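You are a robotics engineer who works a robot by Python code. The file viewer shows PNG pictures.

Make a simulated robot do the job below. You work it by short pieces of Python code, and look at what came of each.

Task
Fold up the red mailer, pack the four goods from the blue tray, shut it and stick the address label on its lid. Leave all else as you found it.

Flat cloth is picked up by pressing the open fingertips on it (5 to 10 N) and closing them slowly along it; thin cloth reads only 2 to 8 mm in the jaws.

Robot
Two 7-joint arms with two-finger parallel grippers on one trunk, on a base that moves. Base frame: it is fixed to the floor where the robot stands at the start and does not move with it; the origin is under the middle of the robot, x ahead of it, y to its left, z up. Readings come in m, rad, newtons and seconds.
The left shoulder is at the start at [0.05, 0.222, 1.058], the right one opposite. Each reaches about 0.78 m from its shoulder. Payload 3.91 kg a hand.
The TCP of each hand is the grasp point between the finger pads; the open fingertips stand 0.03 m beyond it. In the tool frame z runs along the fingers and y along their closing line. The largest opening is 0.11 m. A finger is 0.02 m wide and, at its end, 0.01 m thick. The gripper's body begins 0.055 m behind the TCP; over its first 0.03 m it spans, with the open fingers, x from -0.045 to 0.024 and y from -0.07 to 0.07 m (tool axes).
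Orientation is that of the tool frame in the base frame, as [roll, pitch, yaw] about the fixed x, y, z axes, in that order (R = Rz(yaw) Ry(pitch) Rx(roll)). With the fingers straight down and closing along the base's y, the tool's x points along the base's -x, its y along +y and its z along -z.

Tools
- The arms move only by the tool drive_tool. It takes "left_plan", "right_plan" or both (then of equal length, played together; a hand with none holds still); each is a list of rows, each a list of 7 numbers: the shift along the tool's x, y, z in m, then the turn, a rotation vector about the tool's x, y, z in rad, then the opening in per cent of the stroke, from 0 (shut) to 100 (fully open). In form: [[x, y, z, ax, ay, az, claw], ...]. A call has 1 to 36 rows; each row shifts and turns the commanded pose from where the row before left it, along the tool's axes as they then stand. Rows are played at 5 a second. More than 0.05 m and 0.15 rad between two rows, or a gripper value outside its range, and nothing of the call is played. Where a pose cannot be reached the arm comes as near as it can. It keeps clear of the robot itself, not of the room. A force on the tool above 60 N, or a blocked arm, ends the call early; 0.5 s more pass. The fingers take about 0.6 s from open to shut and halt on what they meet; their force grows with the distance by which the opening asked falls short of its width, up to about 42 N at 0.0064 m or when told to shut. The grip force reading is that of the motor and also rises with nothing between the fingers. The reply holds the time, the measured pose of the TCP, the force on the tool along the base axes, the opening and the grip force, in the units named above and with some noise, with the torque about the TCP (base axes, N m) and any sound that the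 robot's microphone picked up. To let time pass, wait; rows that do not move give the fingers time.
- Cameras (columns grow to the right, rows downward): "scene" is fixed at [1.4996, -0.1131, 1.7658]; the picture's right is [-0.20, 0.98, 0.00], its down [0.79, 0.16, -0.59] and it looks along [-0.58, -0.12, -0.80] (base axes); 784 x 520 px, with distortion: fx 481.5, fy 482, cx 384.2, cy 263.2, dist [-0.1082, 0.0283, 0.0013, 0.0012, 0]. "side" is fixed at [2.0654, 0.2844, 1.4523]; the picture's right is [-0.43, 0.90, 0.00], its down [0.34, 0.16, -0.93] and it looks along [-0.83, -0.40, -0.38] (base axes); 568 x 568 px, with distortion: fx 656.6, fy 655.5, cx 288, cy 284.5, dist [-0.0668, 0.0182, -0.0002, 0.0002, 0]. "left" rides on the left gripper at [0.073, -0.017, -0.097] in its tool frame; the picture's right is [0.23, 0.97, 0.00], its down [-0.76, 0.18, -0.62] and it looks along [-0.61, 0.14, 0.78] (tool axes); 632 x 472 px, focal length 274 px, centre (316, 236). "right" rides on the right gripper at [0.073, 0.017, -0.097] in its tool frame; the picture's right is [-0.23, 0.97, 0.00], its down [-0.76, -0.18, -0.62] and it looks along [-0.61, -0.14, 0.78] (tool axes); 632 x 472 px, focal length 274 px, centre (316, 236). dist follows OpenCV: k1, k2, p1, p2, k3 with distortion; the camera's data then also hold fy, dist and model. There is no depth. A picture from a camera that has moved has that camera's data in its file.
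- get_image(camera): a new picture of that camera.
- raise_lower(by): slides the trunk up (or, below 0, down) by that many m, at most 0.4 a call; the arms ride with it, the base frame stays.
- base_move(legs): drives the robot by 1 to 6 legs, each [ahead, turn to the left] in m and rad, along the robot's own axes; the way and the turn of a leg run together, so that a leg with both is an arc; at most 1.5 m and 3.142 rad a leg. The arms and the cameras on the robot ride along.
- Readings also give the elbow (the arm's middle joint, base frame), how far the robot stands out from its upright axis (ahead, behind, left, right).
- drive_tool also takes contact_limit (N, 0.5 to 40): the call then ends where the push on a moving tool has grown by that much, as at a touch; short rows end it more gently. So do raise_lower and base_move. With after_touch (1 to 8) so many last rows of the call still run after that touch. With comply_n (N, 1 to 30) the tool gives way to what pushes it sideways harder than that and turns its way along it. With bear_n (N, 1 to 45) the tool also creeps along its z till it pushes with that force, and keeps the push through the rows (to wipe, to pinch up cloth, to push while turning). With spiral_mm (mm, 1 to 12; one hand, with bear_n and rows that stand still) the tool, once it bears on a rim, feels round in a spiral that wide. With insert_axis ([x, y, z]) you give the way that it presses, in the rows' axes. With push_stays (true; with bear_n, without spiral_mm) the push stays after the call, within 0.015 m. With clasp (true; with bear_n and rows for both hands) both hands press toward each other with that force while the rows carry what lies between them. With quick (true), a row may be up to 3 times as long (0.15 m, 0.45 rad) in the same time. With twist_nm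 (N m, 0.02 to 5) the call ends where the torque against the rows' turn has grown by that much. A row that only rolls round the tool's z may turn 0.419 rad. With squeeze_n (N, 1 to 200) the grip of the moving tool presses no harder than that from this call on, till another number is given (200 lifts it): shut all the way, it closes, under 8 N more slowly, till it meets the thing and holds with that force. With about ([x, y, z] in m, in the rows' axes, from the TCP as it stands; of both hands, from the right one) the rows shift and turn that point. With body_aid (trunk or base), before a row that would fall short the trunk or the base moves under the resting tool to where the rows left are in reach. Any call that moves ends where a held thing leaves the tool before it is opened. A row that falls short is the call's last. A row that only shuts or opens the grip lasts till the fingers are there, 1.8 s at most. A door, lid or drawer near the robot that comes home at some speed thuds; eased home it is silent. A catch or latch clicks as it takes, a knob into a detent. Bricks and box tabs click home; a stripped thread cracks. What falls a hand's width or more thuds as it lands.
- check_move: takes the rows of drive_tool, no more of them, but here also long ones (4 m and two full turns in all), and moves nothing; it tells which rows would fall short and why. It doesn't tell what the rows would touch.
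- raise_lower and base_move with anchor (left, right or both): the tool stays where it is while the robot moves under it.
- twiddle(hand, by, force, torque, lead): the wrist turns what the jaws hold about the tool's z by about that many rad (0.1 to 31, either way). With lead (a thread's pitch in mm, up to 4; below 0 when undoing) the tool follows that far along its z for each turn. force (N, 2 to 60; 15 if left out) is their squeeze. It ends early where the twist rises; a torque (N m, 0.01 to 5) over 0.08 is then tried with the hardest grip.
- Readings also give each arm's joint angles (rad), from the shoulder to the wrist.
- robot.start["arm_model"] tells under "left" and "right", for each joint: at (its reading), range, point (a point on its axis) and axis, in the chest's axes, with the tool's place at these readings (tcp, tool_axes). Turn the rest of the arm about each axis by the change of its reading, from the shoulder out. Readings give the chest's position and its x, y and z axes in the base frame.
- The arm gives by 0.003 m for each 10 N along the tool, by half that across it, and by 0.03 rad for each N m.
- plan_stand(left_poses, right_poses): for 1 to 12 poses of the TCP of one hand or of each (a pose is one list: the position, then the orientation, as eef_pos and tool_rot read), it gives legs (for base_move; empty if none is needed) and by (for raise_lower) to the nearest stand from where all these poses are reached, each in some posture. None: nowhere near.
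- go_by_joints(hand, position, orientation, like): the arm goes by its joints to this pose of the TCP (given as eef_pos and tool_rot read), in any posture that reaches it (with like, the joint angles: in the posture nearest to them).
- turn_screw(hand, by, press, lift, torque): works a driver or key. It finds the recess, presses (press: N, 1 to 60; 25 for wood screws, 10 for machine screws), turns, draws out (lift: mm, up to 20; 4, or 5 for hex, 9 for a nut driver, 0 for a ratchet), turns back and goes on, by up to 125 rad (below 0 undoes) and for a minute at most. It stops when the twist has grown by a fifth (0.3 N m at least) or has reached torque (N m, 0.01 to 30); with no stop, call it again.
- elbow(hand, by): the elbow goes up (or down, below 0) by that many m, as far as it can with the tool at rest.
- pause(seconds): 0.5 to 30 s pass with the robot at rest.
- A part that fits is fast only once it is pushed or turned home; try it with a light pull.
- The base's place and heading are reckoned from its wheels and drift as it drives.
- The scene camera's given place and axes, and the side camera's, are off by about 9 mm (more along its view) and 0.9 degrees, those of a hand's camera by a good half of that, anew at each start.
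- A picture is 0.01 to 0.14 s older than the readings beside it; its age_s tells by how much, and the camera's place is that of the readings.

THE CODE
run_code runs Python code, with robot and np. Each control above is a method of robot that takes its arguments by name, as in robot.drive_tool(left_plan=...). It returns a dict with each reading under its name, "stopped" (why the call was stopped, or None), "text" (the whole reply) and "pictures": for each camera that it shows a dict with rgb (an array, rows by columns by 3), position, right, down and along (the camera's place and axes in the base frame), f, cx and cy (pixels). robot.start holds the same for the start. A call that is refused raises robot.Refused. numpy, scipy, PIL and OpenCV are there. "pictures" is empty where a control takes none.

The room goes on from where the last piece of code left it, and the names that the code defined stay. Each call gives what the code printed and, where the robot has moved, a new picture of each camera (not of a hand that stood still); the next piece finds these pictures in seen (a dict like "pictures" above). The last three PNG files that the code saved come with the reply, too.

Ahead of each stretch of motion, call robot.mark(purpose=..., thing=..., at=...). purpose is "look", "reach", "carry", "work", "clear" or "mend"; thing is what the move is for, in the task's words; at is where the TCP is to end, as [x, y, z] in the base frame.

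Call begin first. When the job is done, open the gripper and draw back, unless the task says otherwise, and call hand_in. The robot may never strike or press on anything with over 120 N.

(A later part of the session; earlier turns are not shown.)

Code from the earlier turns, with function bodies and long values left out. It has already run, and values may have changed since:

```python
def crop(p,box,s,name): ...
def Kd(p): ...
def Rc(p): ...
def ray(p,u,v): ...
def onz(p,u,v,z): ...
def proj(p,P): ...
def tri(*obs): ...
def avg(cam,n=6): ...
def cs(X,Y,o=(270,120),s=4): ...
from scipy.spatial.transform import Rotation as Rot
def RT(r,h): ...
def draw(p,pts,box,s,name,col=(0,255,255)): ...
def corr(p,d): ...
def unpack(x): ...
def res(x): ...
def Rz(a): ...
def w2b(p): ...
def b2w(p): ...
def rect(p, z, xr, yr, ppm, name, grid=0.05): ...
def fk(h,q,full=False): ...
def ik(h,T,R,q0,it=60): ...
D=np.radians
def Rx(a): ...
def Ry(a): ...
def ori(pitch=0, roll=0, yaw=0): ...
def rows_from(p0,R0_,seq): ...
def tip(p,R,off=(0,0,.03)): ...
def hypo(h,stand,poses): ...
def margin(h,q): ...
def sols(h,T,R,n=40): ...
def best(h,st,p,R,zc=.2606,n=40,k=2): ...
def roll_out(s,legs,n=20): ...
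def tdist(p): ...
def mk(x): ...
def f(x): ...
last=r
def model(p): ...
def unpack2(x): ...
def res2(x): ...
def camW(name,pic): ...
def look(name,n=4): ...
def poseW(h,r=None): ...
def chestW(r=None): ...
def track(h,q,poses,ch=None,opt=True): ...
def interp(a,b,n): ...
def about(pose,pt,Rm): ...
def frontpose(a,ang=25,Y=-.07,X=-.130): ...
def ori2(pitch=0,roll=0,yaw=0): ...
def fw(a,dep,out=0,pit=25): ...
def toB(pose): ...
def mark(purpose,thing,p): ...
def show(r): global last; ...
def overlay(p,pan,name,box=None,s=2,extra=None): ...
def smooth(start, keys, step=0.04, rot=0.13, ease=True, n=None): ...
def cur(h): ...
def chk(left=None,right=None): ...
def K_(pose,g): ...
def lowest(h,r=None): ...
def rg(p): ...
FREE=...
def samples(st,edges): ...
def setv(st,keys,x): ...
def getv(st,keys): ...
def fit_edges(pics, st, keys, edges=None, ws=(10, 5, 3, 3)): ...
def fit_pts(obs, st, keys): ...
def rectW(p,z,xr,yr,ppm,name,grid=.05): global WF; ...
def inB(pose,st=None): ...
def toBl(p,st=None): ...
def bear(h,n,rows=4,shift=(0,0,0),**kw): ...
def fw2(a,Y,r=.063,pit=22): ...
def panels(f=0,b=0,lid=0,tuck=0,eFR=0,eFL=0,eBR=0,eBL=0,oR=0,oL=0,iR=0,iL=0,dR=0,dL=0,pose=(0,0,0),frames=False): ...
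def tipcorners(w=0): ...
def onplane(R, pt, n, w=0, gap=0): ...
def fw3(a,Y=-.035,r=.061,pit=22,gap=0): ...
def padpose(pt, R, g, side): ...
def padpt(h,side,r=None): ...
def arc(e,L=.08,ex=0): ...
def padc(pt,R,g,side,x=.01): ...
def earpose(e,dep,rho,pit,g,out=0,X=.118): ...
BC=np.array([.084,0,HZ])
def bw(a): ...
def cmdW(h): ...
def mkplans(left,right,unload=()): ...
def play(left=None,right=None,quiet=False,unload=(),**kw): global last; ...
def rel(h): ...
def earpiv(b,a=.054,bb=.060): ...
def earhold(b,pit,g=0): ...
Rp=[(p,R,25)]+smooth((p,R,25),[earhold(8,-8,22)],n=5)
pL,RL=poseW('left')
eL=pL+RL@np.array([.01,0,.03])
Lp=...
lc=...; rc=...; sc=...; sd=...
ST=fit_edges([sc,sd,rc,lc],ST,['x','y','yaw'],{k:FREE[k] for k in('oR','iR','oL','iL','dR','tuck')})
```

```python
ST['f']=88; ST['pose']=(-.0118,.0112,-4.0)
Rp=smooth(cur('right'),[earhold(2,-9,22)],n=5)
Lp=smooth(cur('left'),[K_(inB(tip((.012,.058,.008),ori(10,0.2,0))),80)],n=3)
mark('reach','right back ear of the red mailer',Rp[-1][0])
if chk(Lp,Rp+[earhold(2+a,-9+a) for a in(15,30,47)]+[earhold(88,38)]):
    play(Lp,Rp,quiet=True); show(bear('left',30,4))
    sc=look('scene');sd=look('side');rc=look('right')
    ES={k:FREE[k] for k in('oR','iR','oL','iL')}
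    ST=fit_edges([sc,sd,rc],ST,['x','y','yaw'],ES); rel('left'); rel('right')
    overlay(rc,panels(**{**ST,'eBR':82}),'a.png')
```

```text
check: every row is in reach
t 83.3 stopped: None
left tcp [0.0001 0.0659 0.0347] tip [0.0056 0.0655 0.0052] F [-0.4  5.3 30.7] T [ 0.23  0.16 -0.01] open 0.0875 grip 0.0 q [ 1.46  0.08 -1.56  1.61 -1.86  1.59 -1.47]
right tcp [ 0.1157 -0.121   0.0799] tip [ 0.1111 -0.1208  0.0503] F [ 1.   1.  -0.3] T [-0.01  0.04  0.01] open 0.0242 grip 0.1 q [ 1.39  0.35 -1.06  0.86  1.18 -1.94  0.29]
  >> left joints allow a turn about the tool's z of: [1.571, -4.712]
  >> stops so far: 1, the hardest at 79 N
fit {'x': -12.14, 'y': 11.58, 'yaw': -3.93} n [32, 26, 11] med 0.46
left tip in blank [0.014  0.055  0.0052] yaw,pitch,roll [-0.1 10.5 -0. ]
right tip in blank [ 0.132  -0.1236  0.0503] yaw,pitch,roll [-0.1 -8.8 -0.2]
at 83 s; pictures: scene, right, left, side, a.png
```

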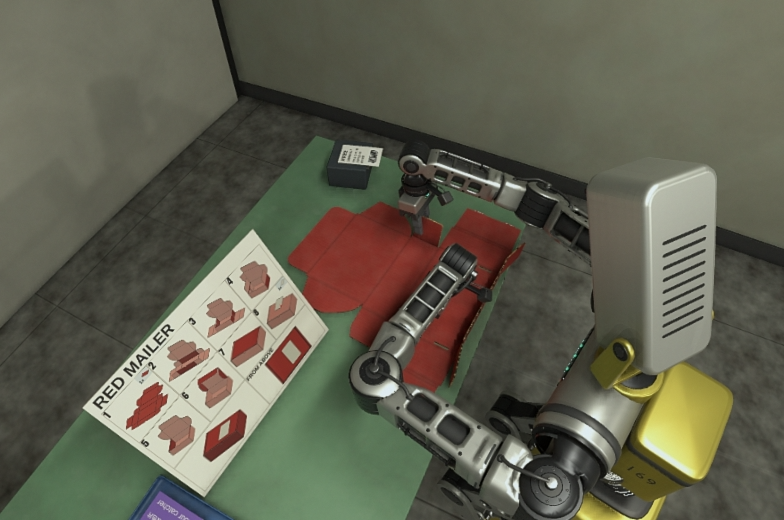

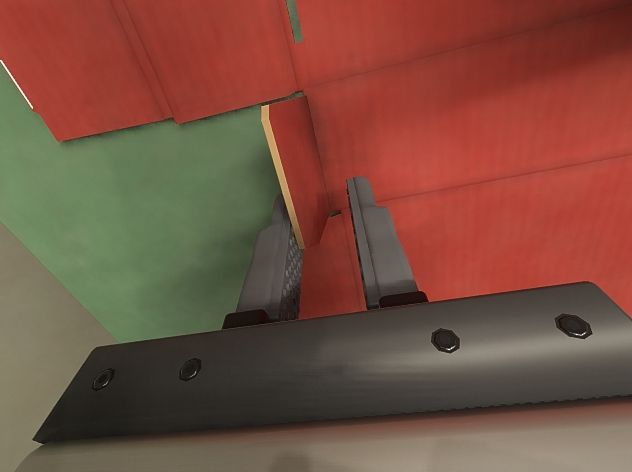

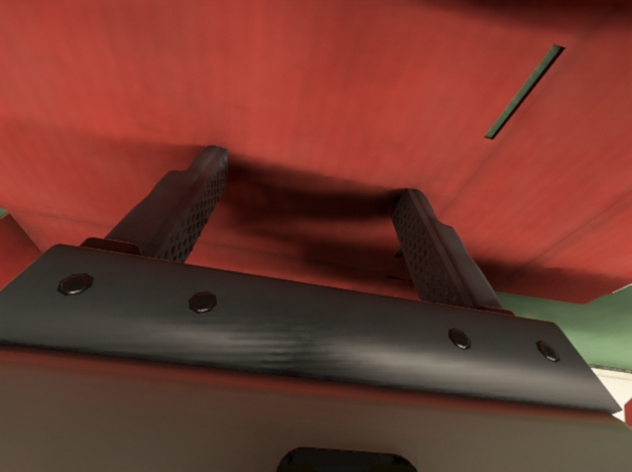

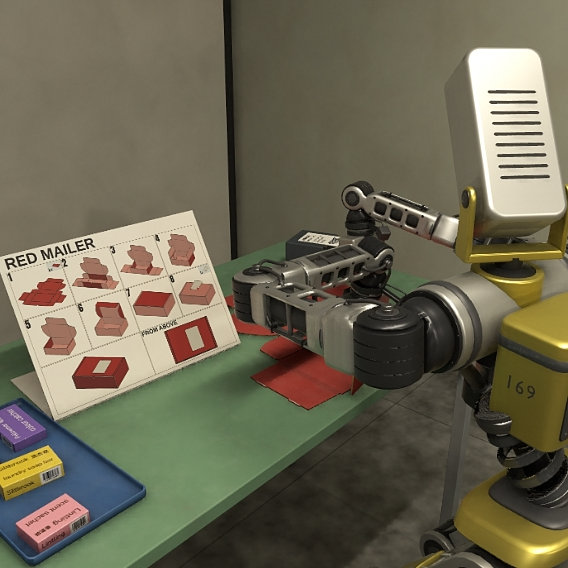

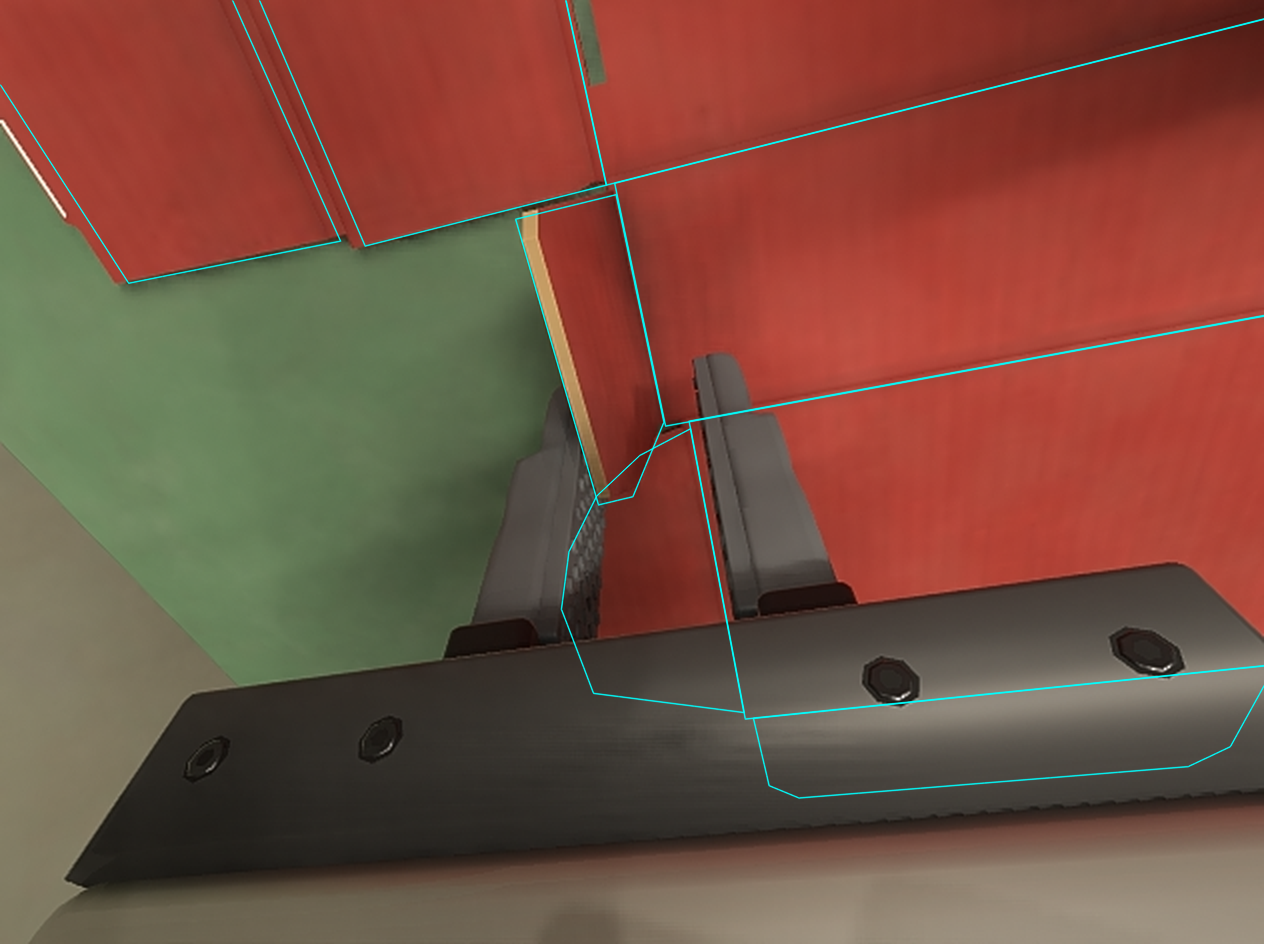

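```python
p,R=poseW('right')
def aboutB(pose,pt,axis,a):
    M=Rz(D(ST['pose'][2])); return about(pose,inB((np.array(pt,float),np.eye(3)))[0],Rot.from_rotvec(M@np.array(axis,float)*D(a)).as_matrix())
Rp=[K_(aboutB((p,R),BC,(0,-1,0),a),0) for a in(2,7,14,22,30,38,44,47)]
mark('work','fold up the back wall of the red mailer',Rp[-1][0])
play(right=[(p,R,0)],squeeze_n=24,quiet=True); print(last['right_opening'],last['right_grasp_force'],last['right_wrist_force'])
play(right=Rp+[Rp[-1]]*2)
sc=look('scene');sd=look('side');rc=look('right')
ST.update(b=47,lid=-4,eBR=90)
ST=fit_edges([sc,sd,rc],ST,['x','y','yaw'],ES); rel('right')
overlay(sc,panels(**ST),'a.png',(270,100,600,430),4)
```

```text
0.0024 26.2 [-1.8, 2.1, -0.6]
t 87.2 stopped: None
left tcp [0.0002 0.0658 0.0347] tip [0.0056 0.0654 0.0052] F [-0.4  4.7 30.3] T [ 0.24  0.09 -0.01] open 0.0875 grip 0.1 q [ 1.47  0.08 -1.55  1.61 -1.85  1.6  -1.47]
right tcp [ 0.0428 -0.1173  0.0984] tip [ 0.0614 -0.1189  0.075 ] F [-0.1 -4.   5. ] T [-0.25  0.17 -0.18] open 0.0025 grip 25.9 q [ 1.09  1.   -1.01  2.08  0.92 -1.37  0.84]
  >> right joints allow a turn about the tool's z of: [3.491, -4.014]
  >> stops so far: 1, the hardest at 79 N
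fit {'x': -11.51, 'y': 12.26, 'yaw': -3.75} n [11, 26, 10] med 0.35
right tip in blank [ 0.0813 -0.1261  0.075 ] yaw,pitch,roll [-0.7 38.6 -0.3]
at 87 s; pictures: scene, right, side, a.png
```

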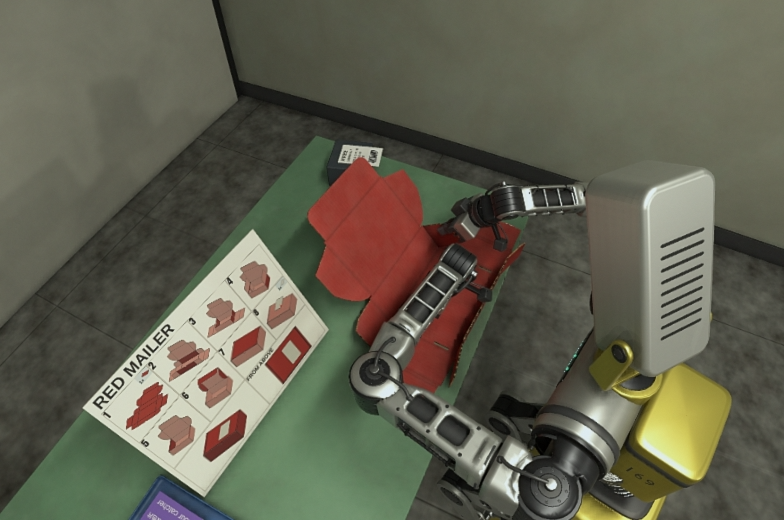

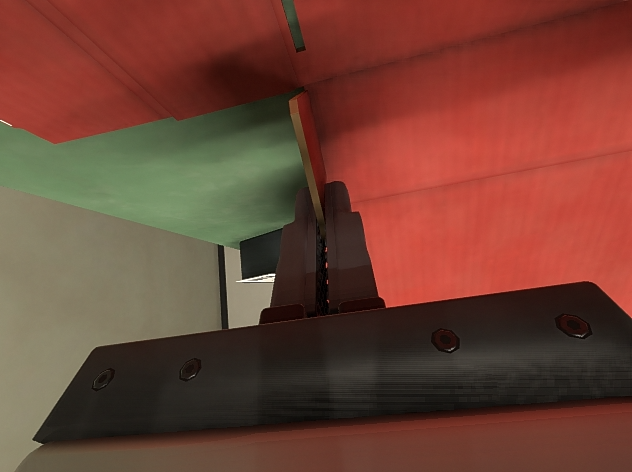

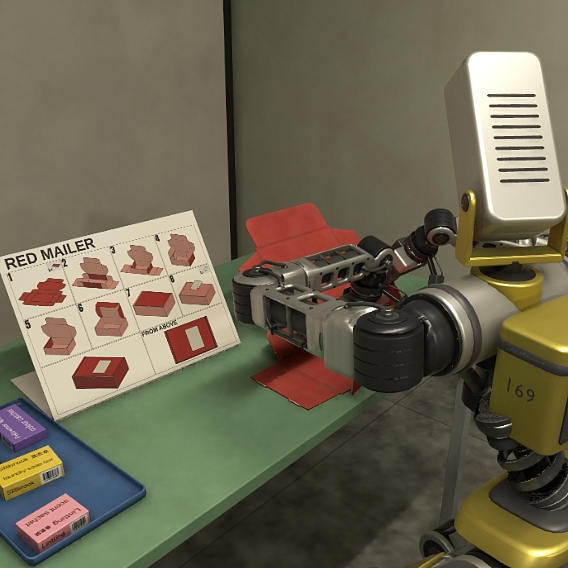

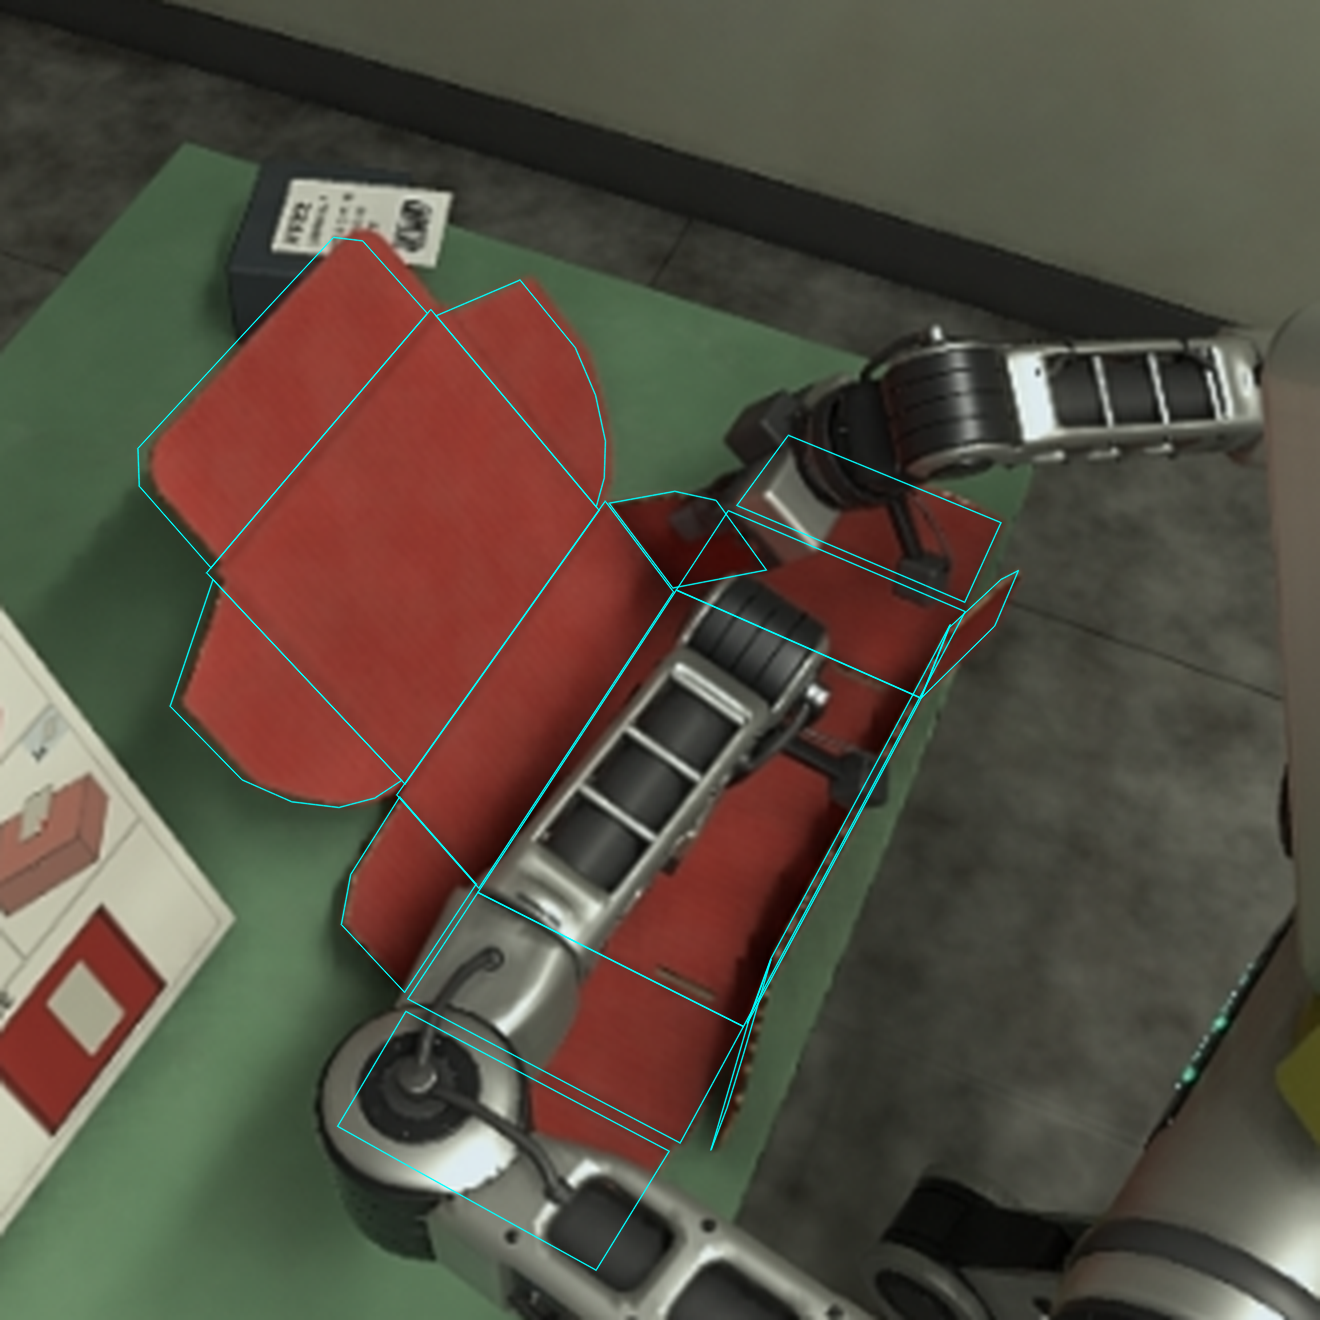

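```python
ST=fit_edges([sc,sd,rc],ST,['b','lid'],{k:FREE[k] for k in('tuck','dL','dR','eBL')})
p,R=poseW('right'); piv=toBl(p+R[:,2]*.014); piv[1]-=.001; b0=ST['b']; print(piv,b0)
def bw(a): return K_(inB(tip(BC+Ry(D(-a))@(piv-BC),ori(38.5-2*a/40,0,-.3),(0,0,.014))),0)
Rp=[bw(a) for a in np.array([0,.07,.2,.36,.52,.68,.83,.95,1])*(88-b0)]
if chk(right=Rp):
    mark('work','fold up the back wall of the red mailer',Rp[-1][0])
    play(right=Rp+[Rp[-1]]*2,squeeze_n=7)
    sc=look('scene');sd=look('side');rc=look('right');lc=look('left')
    ST.update(b=85,lid=-3)
    ST=fit_edges([sc,sd,rc],ST,['x','y','yaw'],ES); rel('right')
    overlay(sc,panels(**ST),'a.png',(270,100,600,430),4); overlay(rc,panels(**ST),'b.png')
```

```text
fit {'b': 49.83, 'lid': -4.25} n [67, 11] med 0.36
[ 0.0713 -0.1269  0.0875] 49.830793601010114
check: every row is in reach
t 89.8 stopped: None
left tcp [0.0002 0.0658 0.0347] tip [0.0055 0.0654 0.0052] F [-0.7  4.6 28.9] T [ 0.25  0.16 -0.02] open 0.0875 grip 0.2 q [ 1.47  0.08 -1.55  1.61 -1.85  1.6  -1.47]
right tcp [-0.0061 -0.1127  0.072 ] tip [ 0.012  -0.1138  0.0481] F [ 2.2 -1.9  4.5] T [-0.2  -0.23 -0.16] open 0.0031 grip 8.3 q [ 0.98  1.13 -1.01  2.26  0.9  -1.32  0.91]
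  >> right joints allow a turn about the tool's z of: [3.316, -4.014]
  >> stops so far: 1, the hardest at 79 N
fit {'x': -11.05, 'y': 12.25, 'yaw': -3.64} n [14, 26, 12] med 0.35
right tip in blank [ 0.031  -0.1243  0.0481] yaw,pitch,roll [-0.3 37.2  0.3]
at 90 s; pictures: scene, right, side, a.png, b.png
```

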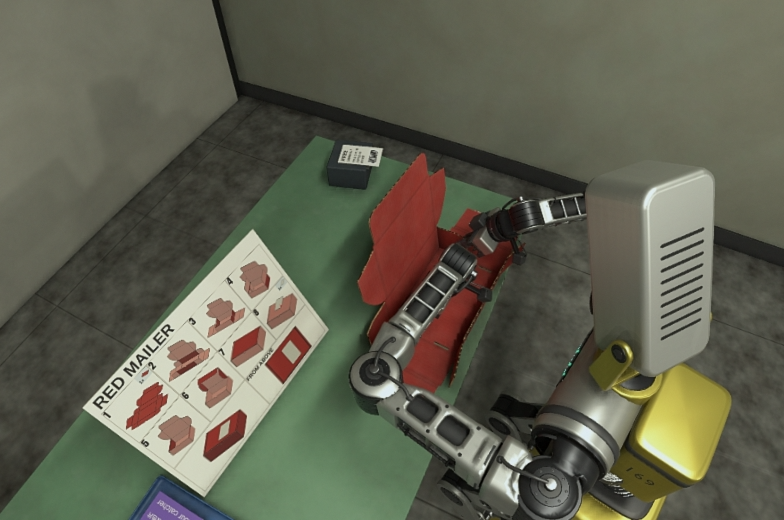

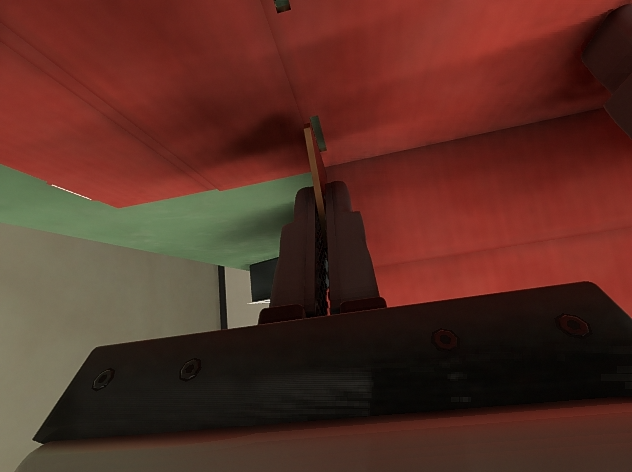

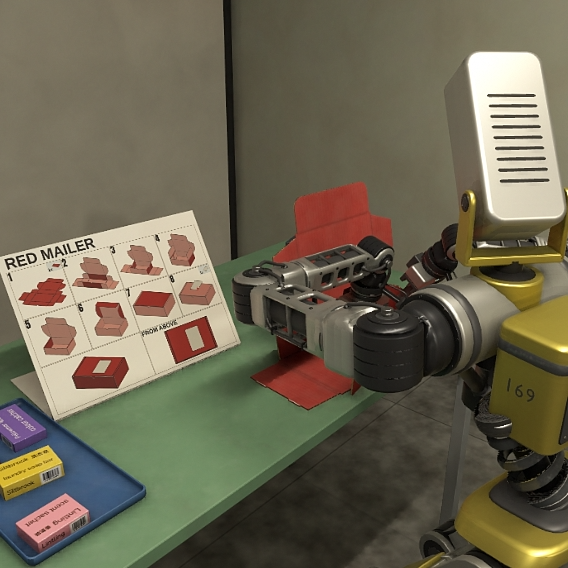

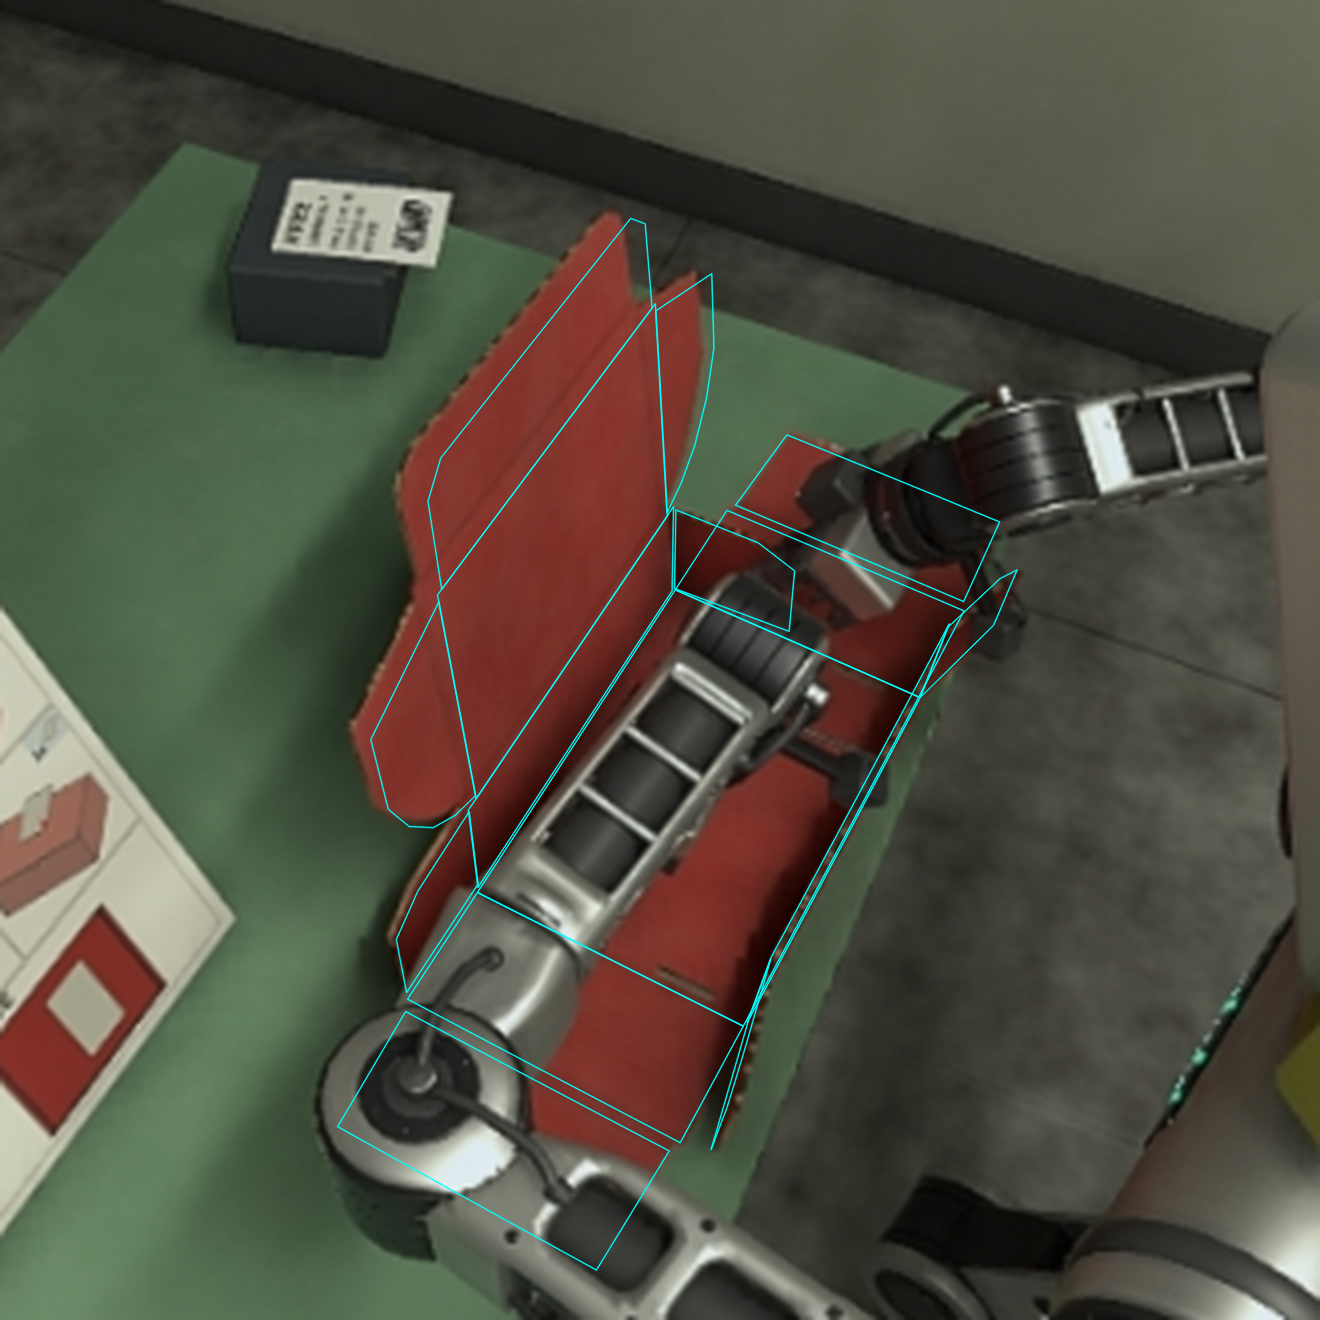

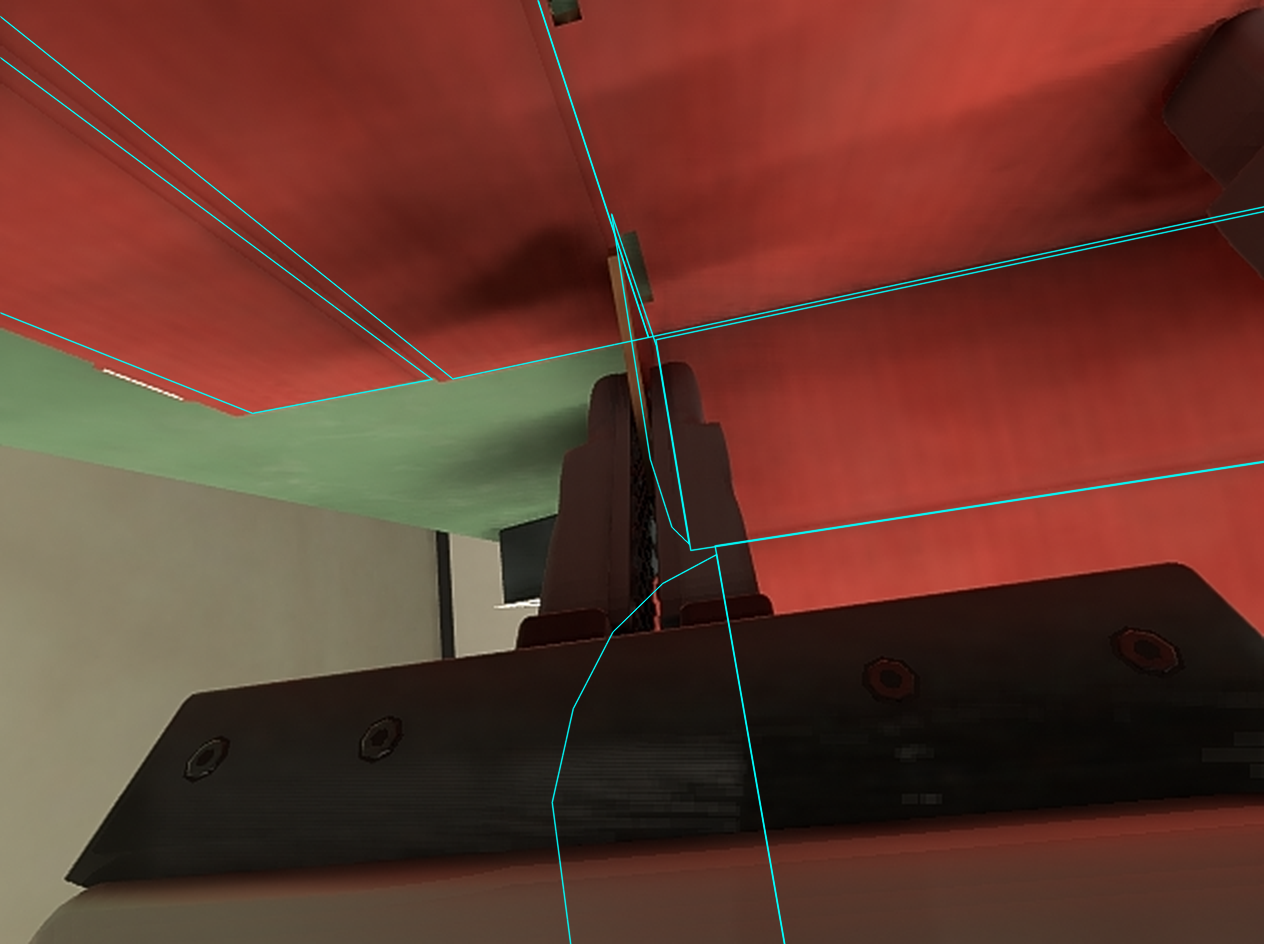

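```python
ST=fit_pts([(sc,'dL',5,cs(352,728,(270,100),4)),(sc,'dR',5,cs(695,272,(270,100),4)),(sc,'eBL',2,cs(388,938,(270,100),4)),(rc,'eBR',1,cs(613,252,(0,0),2)),(sc,'tuck',(2,3),cs(500,337,(270,100),4)),(sd,'tuck',(2,3),(330,189))],{**ST,'b':81},['b','lid'])
p,R=poseW('right'); piv=toBl(p+R[:,2]*.012); b0=ST['b']
Rp=[K_(inB(tip(BC+Ry(D(-a))@(piv-BC)+[0,-.0006,0],ori(37.2-.2*a,0,-.3),(0,0,.012))),0) for a in np.array([.2,.55,.85,1])*(90.5-b0)]
if chk(right=Rp):
    play(right=Rp,quiet=True)
    show(robot.drive_tool(right_plan=[[0]*7]*3,squeeze_n=200))
    sc=look('scene');sd=look('side');rc=look('right');lc=look('left')
    ST.update(b=88)
    ST=fit_edges([sc,sd,rc],ST,['x','y','yaw'],ES); rel('right')
    overlay(sc,panels(**ST),'a.png',(270,100,600,430),4); overlay(rc,panels(**ST),'b.png')
```

```text
fit {'b': 78.7, 'lid': 1.8} [-0.6  0.8 -0.5 -0.8 -0.5 -0.7  2.5 -0.3  0.8 -1. ]
check: every row is in reach
t 91.6 stopped: None
left tcp [0.0002 0.0658 0.0347] tip [0.0055 0.0654 0.0052] F [-0.1  4.9 29. ] T [ 0.27  0.16 -0.04] open 0.0875 grip 0.2 q [ 1.47  0.08 -1.55  1.61 -1.85  1.6  -1.47]
right tcp [-0.0159 -0.1139  0.0579] tip [ 0.001  -0.1149  0.0332] F [ 1.3 -1.5  3.8] T [-0.27 -0.19 -0.13] open 0.0024 grip 42.6 q [ 0.96  1.14 -1.02  2.26  0.91 -1.32  0.91]
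  >> right joints allow a turn about the tool's z of: [3.142, -4.014]
  >> stops so far: 1, the hardest at 79 N
fit {'x': -9.01, 'y': 11.98, 'yaw': -3.13} n [15, 26, 10] med 0.39
right tip in blank [ 0.017  -0.1262  0.0332] yaw,pitch,roll [-1.  34.5  0.3]
at 92 s; pictures: scene, right, side, a.png, b.png
```

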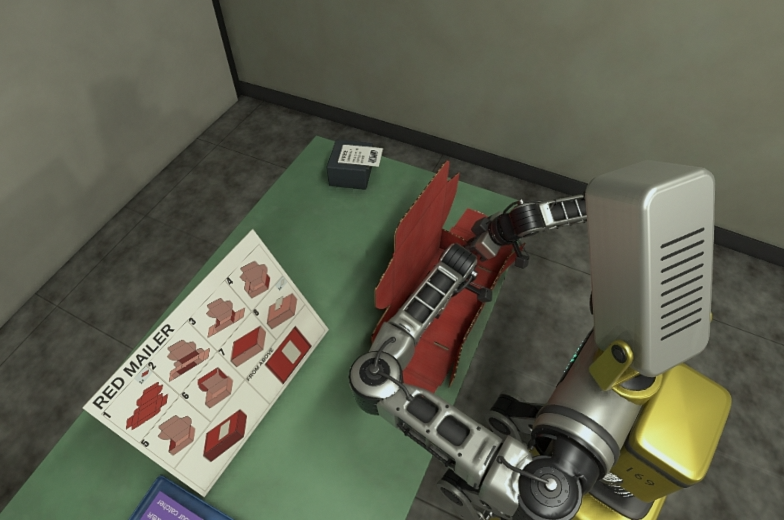

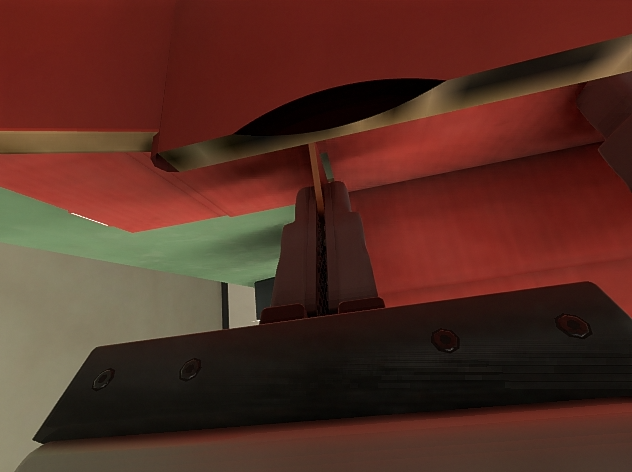

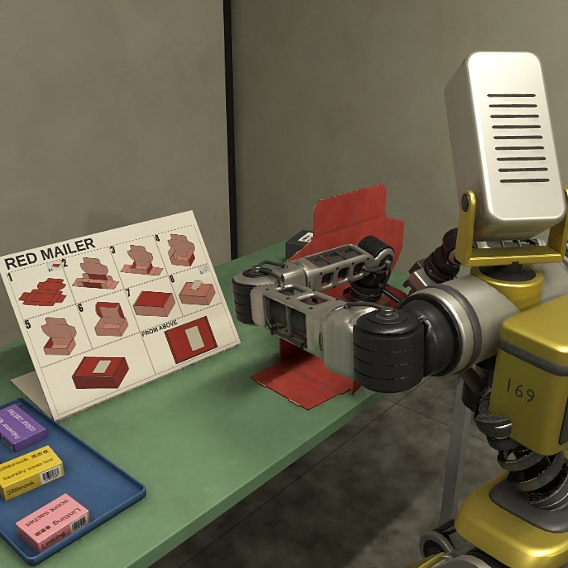

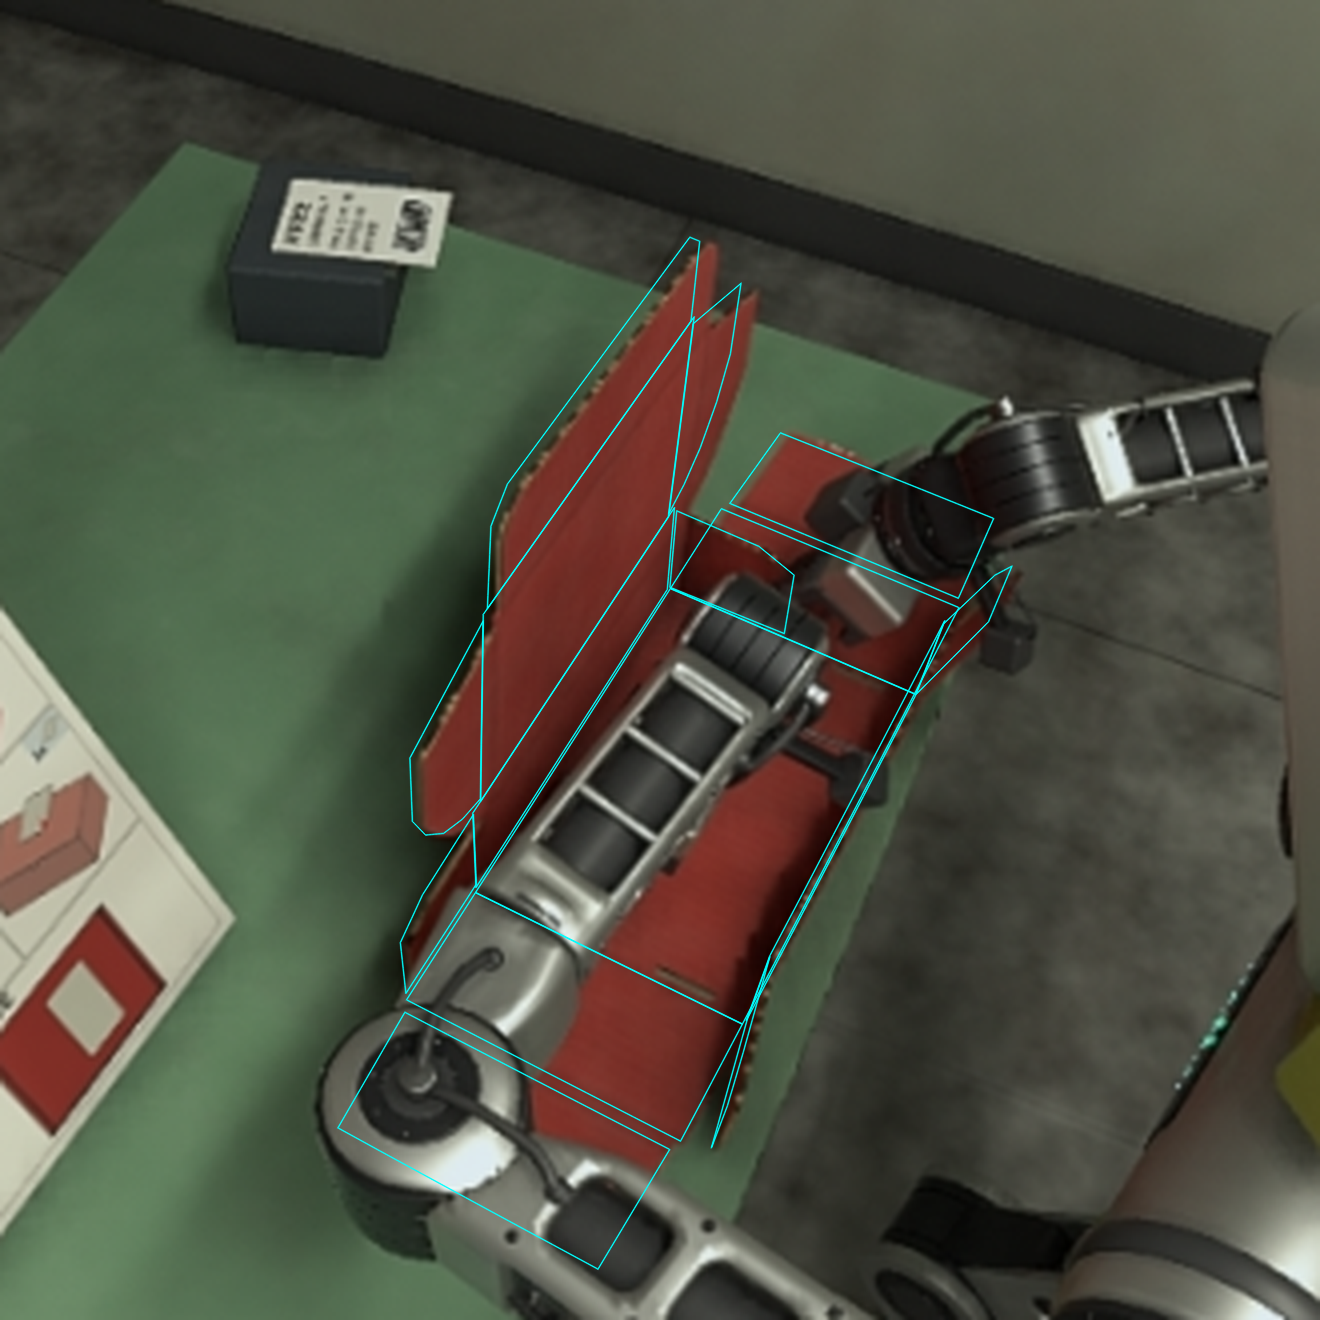

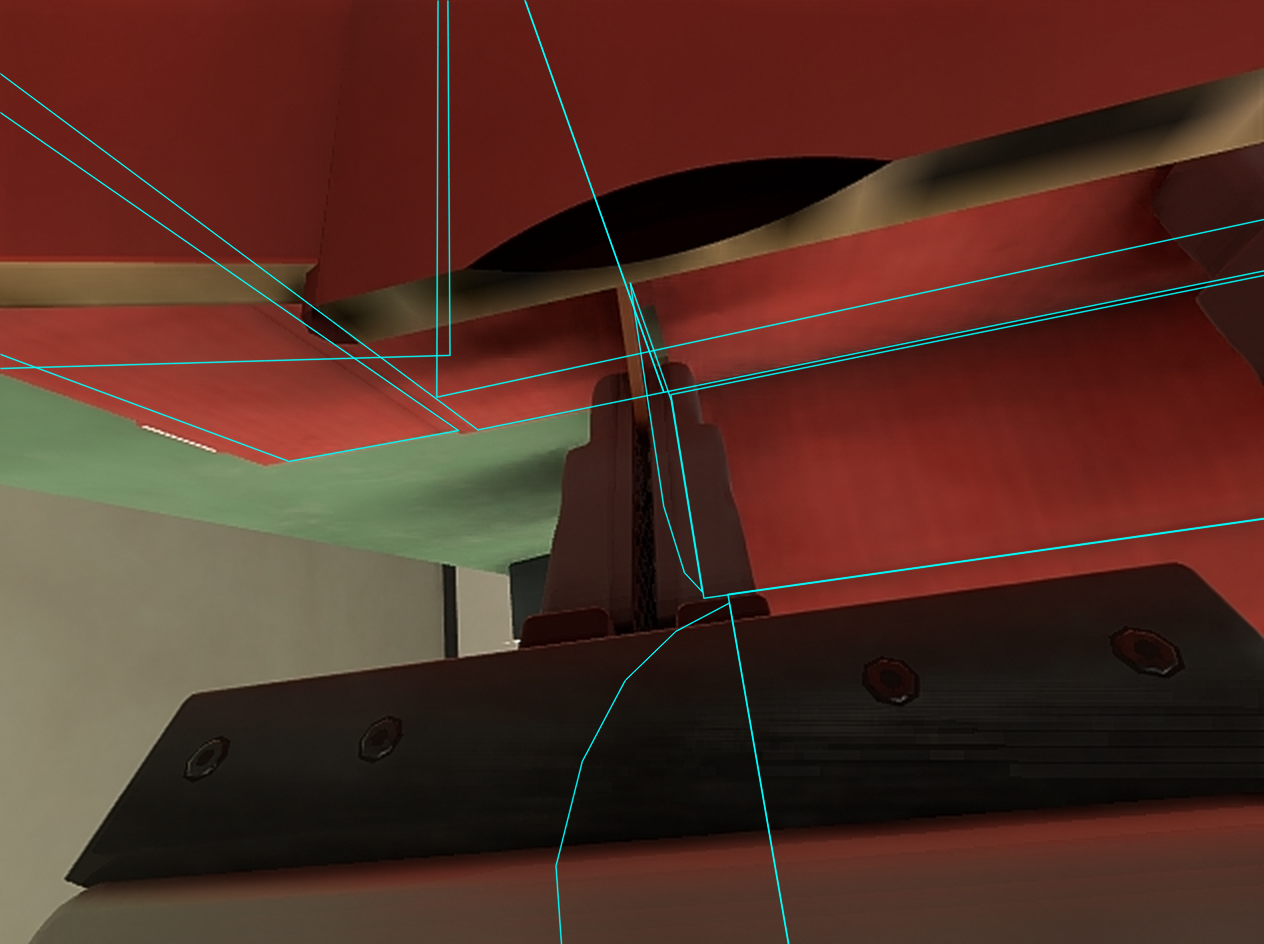

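```python
ST['pose']=(-.0108,.0121,-3.6)
ST=fit_pts([(sc,'dL',5,cs(420,755,(270,100),4)),(sc,'dR',5,cs(757,293,(270,100),4)),(rc,'eBR',1,cs(622,290,(0,0),2)),(sc,'tuck',(2,3),cs(600,378,(270,100),4)),(sd,'tuck',(2,3),(350,192))],{**ST,'b':90},['b','lid'])
def gboxes(h,g):
    w=g*.0011/2; cy=-.017 if h=='left' else .017
    return {'tip+':(-.01,.01,w,w+.01,.01,.03),'tip-':(-.01,.01,-w-.01,-w,.01,.03),'f+':(-.01,.01,w,w+.016,-.055,.01),'f-':(-.01,.01,-w-.016,-w,-.055,.01),
      'body':(-.024,.024,-.07,.07,-.10,-.055),'block':(-.045,-.024,-.016,.016,-.095,-.06),'wrist':(-.04,.04,-.04,.04,-.23,-.10),'cam':(.062,.097,cy-.016,cy+.016,-.123,-.088)}
def ppts(poly,d=.005):
    n=np.cross(poly[1]-poly[0],poly[2]-poly[1]); 
    if np.linalg.norm(n)<1e-9: n=np.cross(poly[1]-poly[0],poly[-1]-poly[0])
    out=[]; c=poly.mean(0)
    for a,b in zip(poly,np.roll(poly,-1,0)):
        k=int(np.linalg.norm(b-a)/d)+1; e=a+(b-a)*np.linspace(0,1,k,endpoint=False)[:,None]; out.append(e)
        for s in np.linspace(.1,1,10)[:-1]: out.append(c+(e[::2]-c)*s)
    return np.vstack(out)
def clear(h,k,st,skip=(),lim=.012,extra=None):
    p,R,g=k; out=[]; sets={n:ppts(P_) for n,P_ in panels(**st).items() if n not in skip}; sets.update(extra or {})
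    for n,Q in sets.items():
        q=(Q-p)@R
        for bn,b in gboxes(h,g).items():
            b=np.array(b).reshape(3,2); dd=np.maximum(b[:,0]-q,q-b[:,1]); d=(np.linalg.norm(np.maximum(dd,0),axis=1)+np.minimum(dd.max(1),0)).min()-.0011
            if d<lim: out.append((n,bn,round(float(d)*1000)))
    for bn,b in gboxes(h,g).items():
        z=min((p+R@np.array([x,y,zz]))[2] for x in b[:2] for y in b[2:4] for zz in b[4:])
        if z<lim: out.append(('table',bn,round(float(z)*1000)))
    return out
def ikcheck(h,path):
    t=track(h,np.array(last[h+'_joint angles']),[(k[0],k[1]) for k in path])
    m=np.array([margin(h,x[0]) for x in t]); print(h,'ik err',round(max(x[1] for x in t),4),'min margins',np.round(m.min(0),2),'at',m.argmin(0))
    return t
def earsweep(front,s,e,R,z=.047,r=.062,gap=0):
    # closed fingertips against the outer face of an ear (s: +1 left, -1 right) at fold angle e
    sx=-1 if front else 1; e=D(e); u=np.array([-sx*np.sin(e),s*np.cos(e),0]); n=np.array([sx*np.cos(e),s*np.sin(e),0])
    c=np.array([sx*.084,s*.1245,z])+r*u+.0022*n
    pts=np.array([[x,y,zz] for x in(-.01,.01) for y,zz in((-.009,.03),(.009,.03),(-.014,.008),(.014,.008))])@R.T; t=R[:,2]*.03
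    return K_(inB((c-t+n*(gap-((pts-t)@n).min()),R)),0)
st=dict(ST,b=91,lid=-9)
for e,R,z,gap in[(0,ori(22,-25),.052,.006),(0,ori(15,-35),.05,.006),(20,ori(22,-22),.052,0),(45,ori(20,-15),.05,0),(90,ori(18,-5),.05,0),(130,ori(16,0),.05,0),(158,ori(16,0),.05,0)]:
    print(e,clear('left',earsweep(False,1,e,R,z,gap=gap),dict(st,eBL=e)))
for e,R,z,gap in[(-14,ori(8,-10),.05,.006),(45,ori(8,-5),.05,0),(90,ori(6,0),.05,0),(130,ori(4,0),.05,0),(158,ori(4,0),.05,0)]:
    print('F',e,clear('left',earsweep(True,1,e,R,z,gap=gap),dict(st,eBL=78,eFL=e)))
```

```text
fit {'b': 85.4, 'lid': 7.1} [-1.   1.2 -1.5 -1.6  4.  -0.3  1.7 -0.5]
0 [('eBL', 'tip+', 8), ('eBL', 'tip-', 8), ('eBL', 'f+', 6), ('eBL', 'f-', 6), ('dL', 'body', -6)]
0 [('eBL', 'tip+', 7), ('eBL', 'tip-', 8), ('eBL', 'f+', 6), ('eBL', 'f-', 7), ('dL', 'body', -7)]
20 [('eBL', 'tip+', 6), ('eBL', 'tip-', 3), ('eBL', 'f+', 6), ('eBL', 'f-', 1)]
45 [('eBL', 'tip+', 11), ('eBL', 'tip-', 4), ('eBL', 'f+', 11), ('eBL', 'f-', 0)]
90 [('eBL', 'tip-', 2), ('eBL', 'f-', 0)]
130 [('eBL', 'tip+', 6), ('eBL', 'tip-', 0), ('eBL', 'f+', 10), ('eBL', 'f-', 2)]
158 [('eBL', 'tip+', 3), ('eBL', 'tip-', 0), ('eBL', 'f+', 7), ('eBL', 'f-', 5)]
F -14 [('eFL', 'tip+', 4), ('eFL', 'tip-', 7), ('eFL', 'f+', 6), ('eFL', 'f-', 8)]
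F 45 [('eFL', 'tip+', 5), ('eFL', 'tip-', -1), ('eFL', 'f+', 8), ('eFL', 'f-', -2)]
F 90 [('eFL', 'tip-', 4), ('eFL', 'f-', -2)]
F 130 [('eFL', 'tip-', 5), ('eFL', 'f-', 1)]
F 158 [('eFL', 'tip+', 8), ('eFL', 'tip-', 4), ('eFL', 'f+', 7), ('eFL', 'f-', 2)]
at 92 s; pictures: none, as the robot has not moved
```

```python
p,R=poseW('right')
Rp=[K_(aboutB((p,R),BC,(0,-1,0),a),0) for a in(.8,1.8,2.4,2.4,2.4,2.4)]
mark('work','hold the red mailer down',Rp[-1][0])
play(right=Rp,bear_n=18,push_stays=True,insert_axis=(R.T@np.array([0,0,-1.])).tolist()); rel('right')
ST.update(b=91,lid=3)
st=dict(ST,b=91,lid=-9)
for e,R,z,r,gap in[(0,ori(35,-20),.056,.064,.006),(0,ori(30,-30),.054,.066,.006),(20,ori(30,-22),.054,.064,0)]:
    print(e,clear('left',earsweep(False,1,e,R,z,r,gap=gap),dict(st,eBL=e)))
overlay(look('scene'),panels(**ST),'a.png',(330,130,560,430),4)
```

```text
t 93.2 stopped: None
left tcp [0.0001 0.0658 0.0347] tip [0.0055 0.0654 0.0052] F [ 0.3  3.5 29.5] T [ 0.29  0.12 -0.02] open 0.0875 grip 0.0 q [ 1.47  0.08 -1.56  1.61 -1.85  1.6  -1.47]
right tcp [-0.0183 -0.1128  0.0552] tip [-0.0004 -0.114   0.0312] F [ 3.  -3.5 17.3] T [-0.13  0.44 -0.18] open 0.0021 grip 42.0 q [ 0.93  1.16 -1.02  2.29  0.86 -1.29  0.93]
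  >> right joints allow a turn about the tool's z of: [3.316, -4.014]
  >> stops so far: 1, the hardest at 79 N
right tip in blank [ 0.0183 -0.1252  0.0312] yaw,pitch,roll [-0.5 36.7  0.1]
0 [('eBL', 'tip+', 8), ('eBL', 'tip-', 8), ('eBL', 'f+', 5), ('eBL', 'f-', 4), ('dL', 'body', 8)]
0 [('eBL', 'tip+', 8), ('eBL', 'tip-', 8), ('eBL', 'f+', 6), ('eBL', 'f-', 6), ('dL', 'body', 3)]
20 [('eBL', 'tip+', 6), ('eBL', 'tip-', 4), ('eBL', 'f+', 6), ('eBL', 'f-', 1)]
at 93 s; pictures: scene, side, a.png
```

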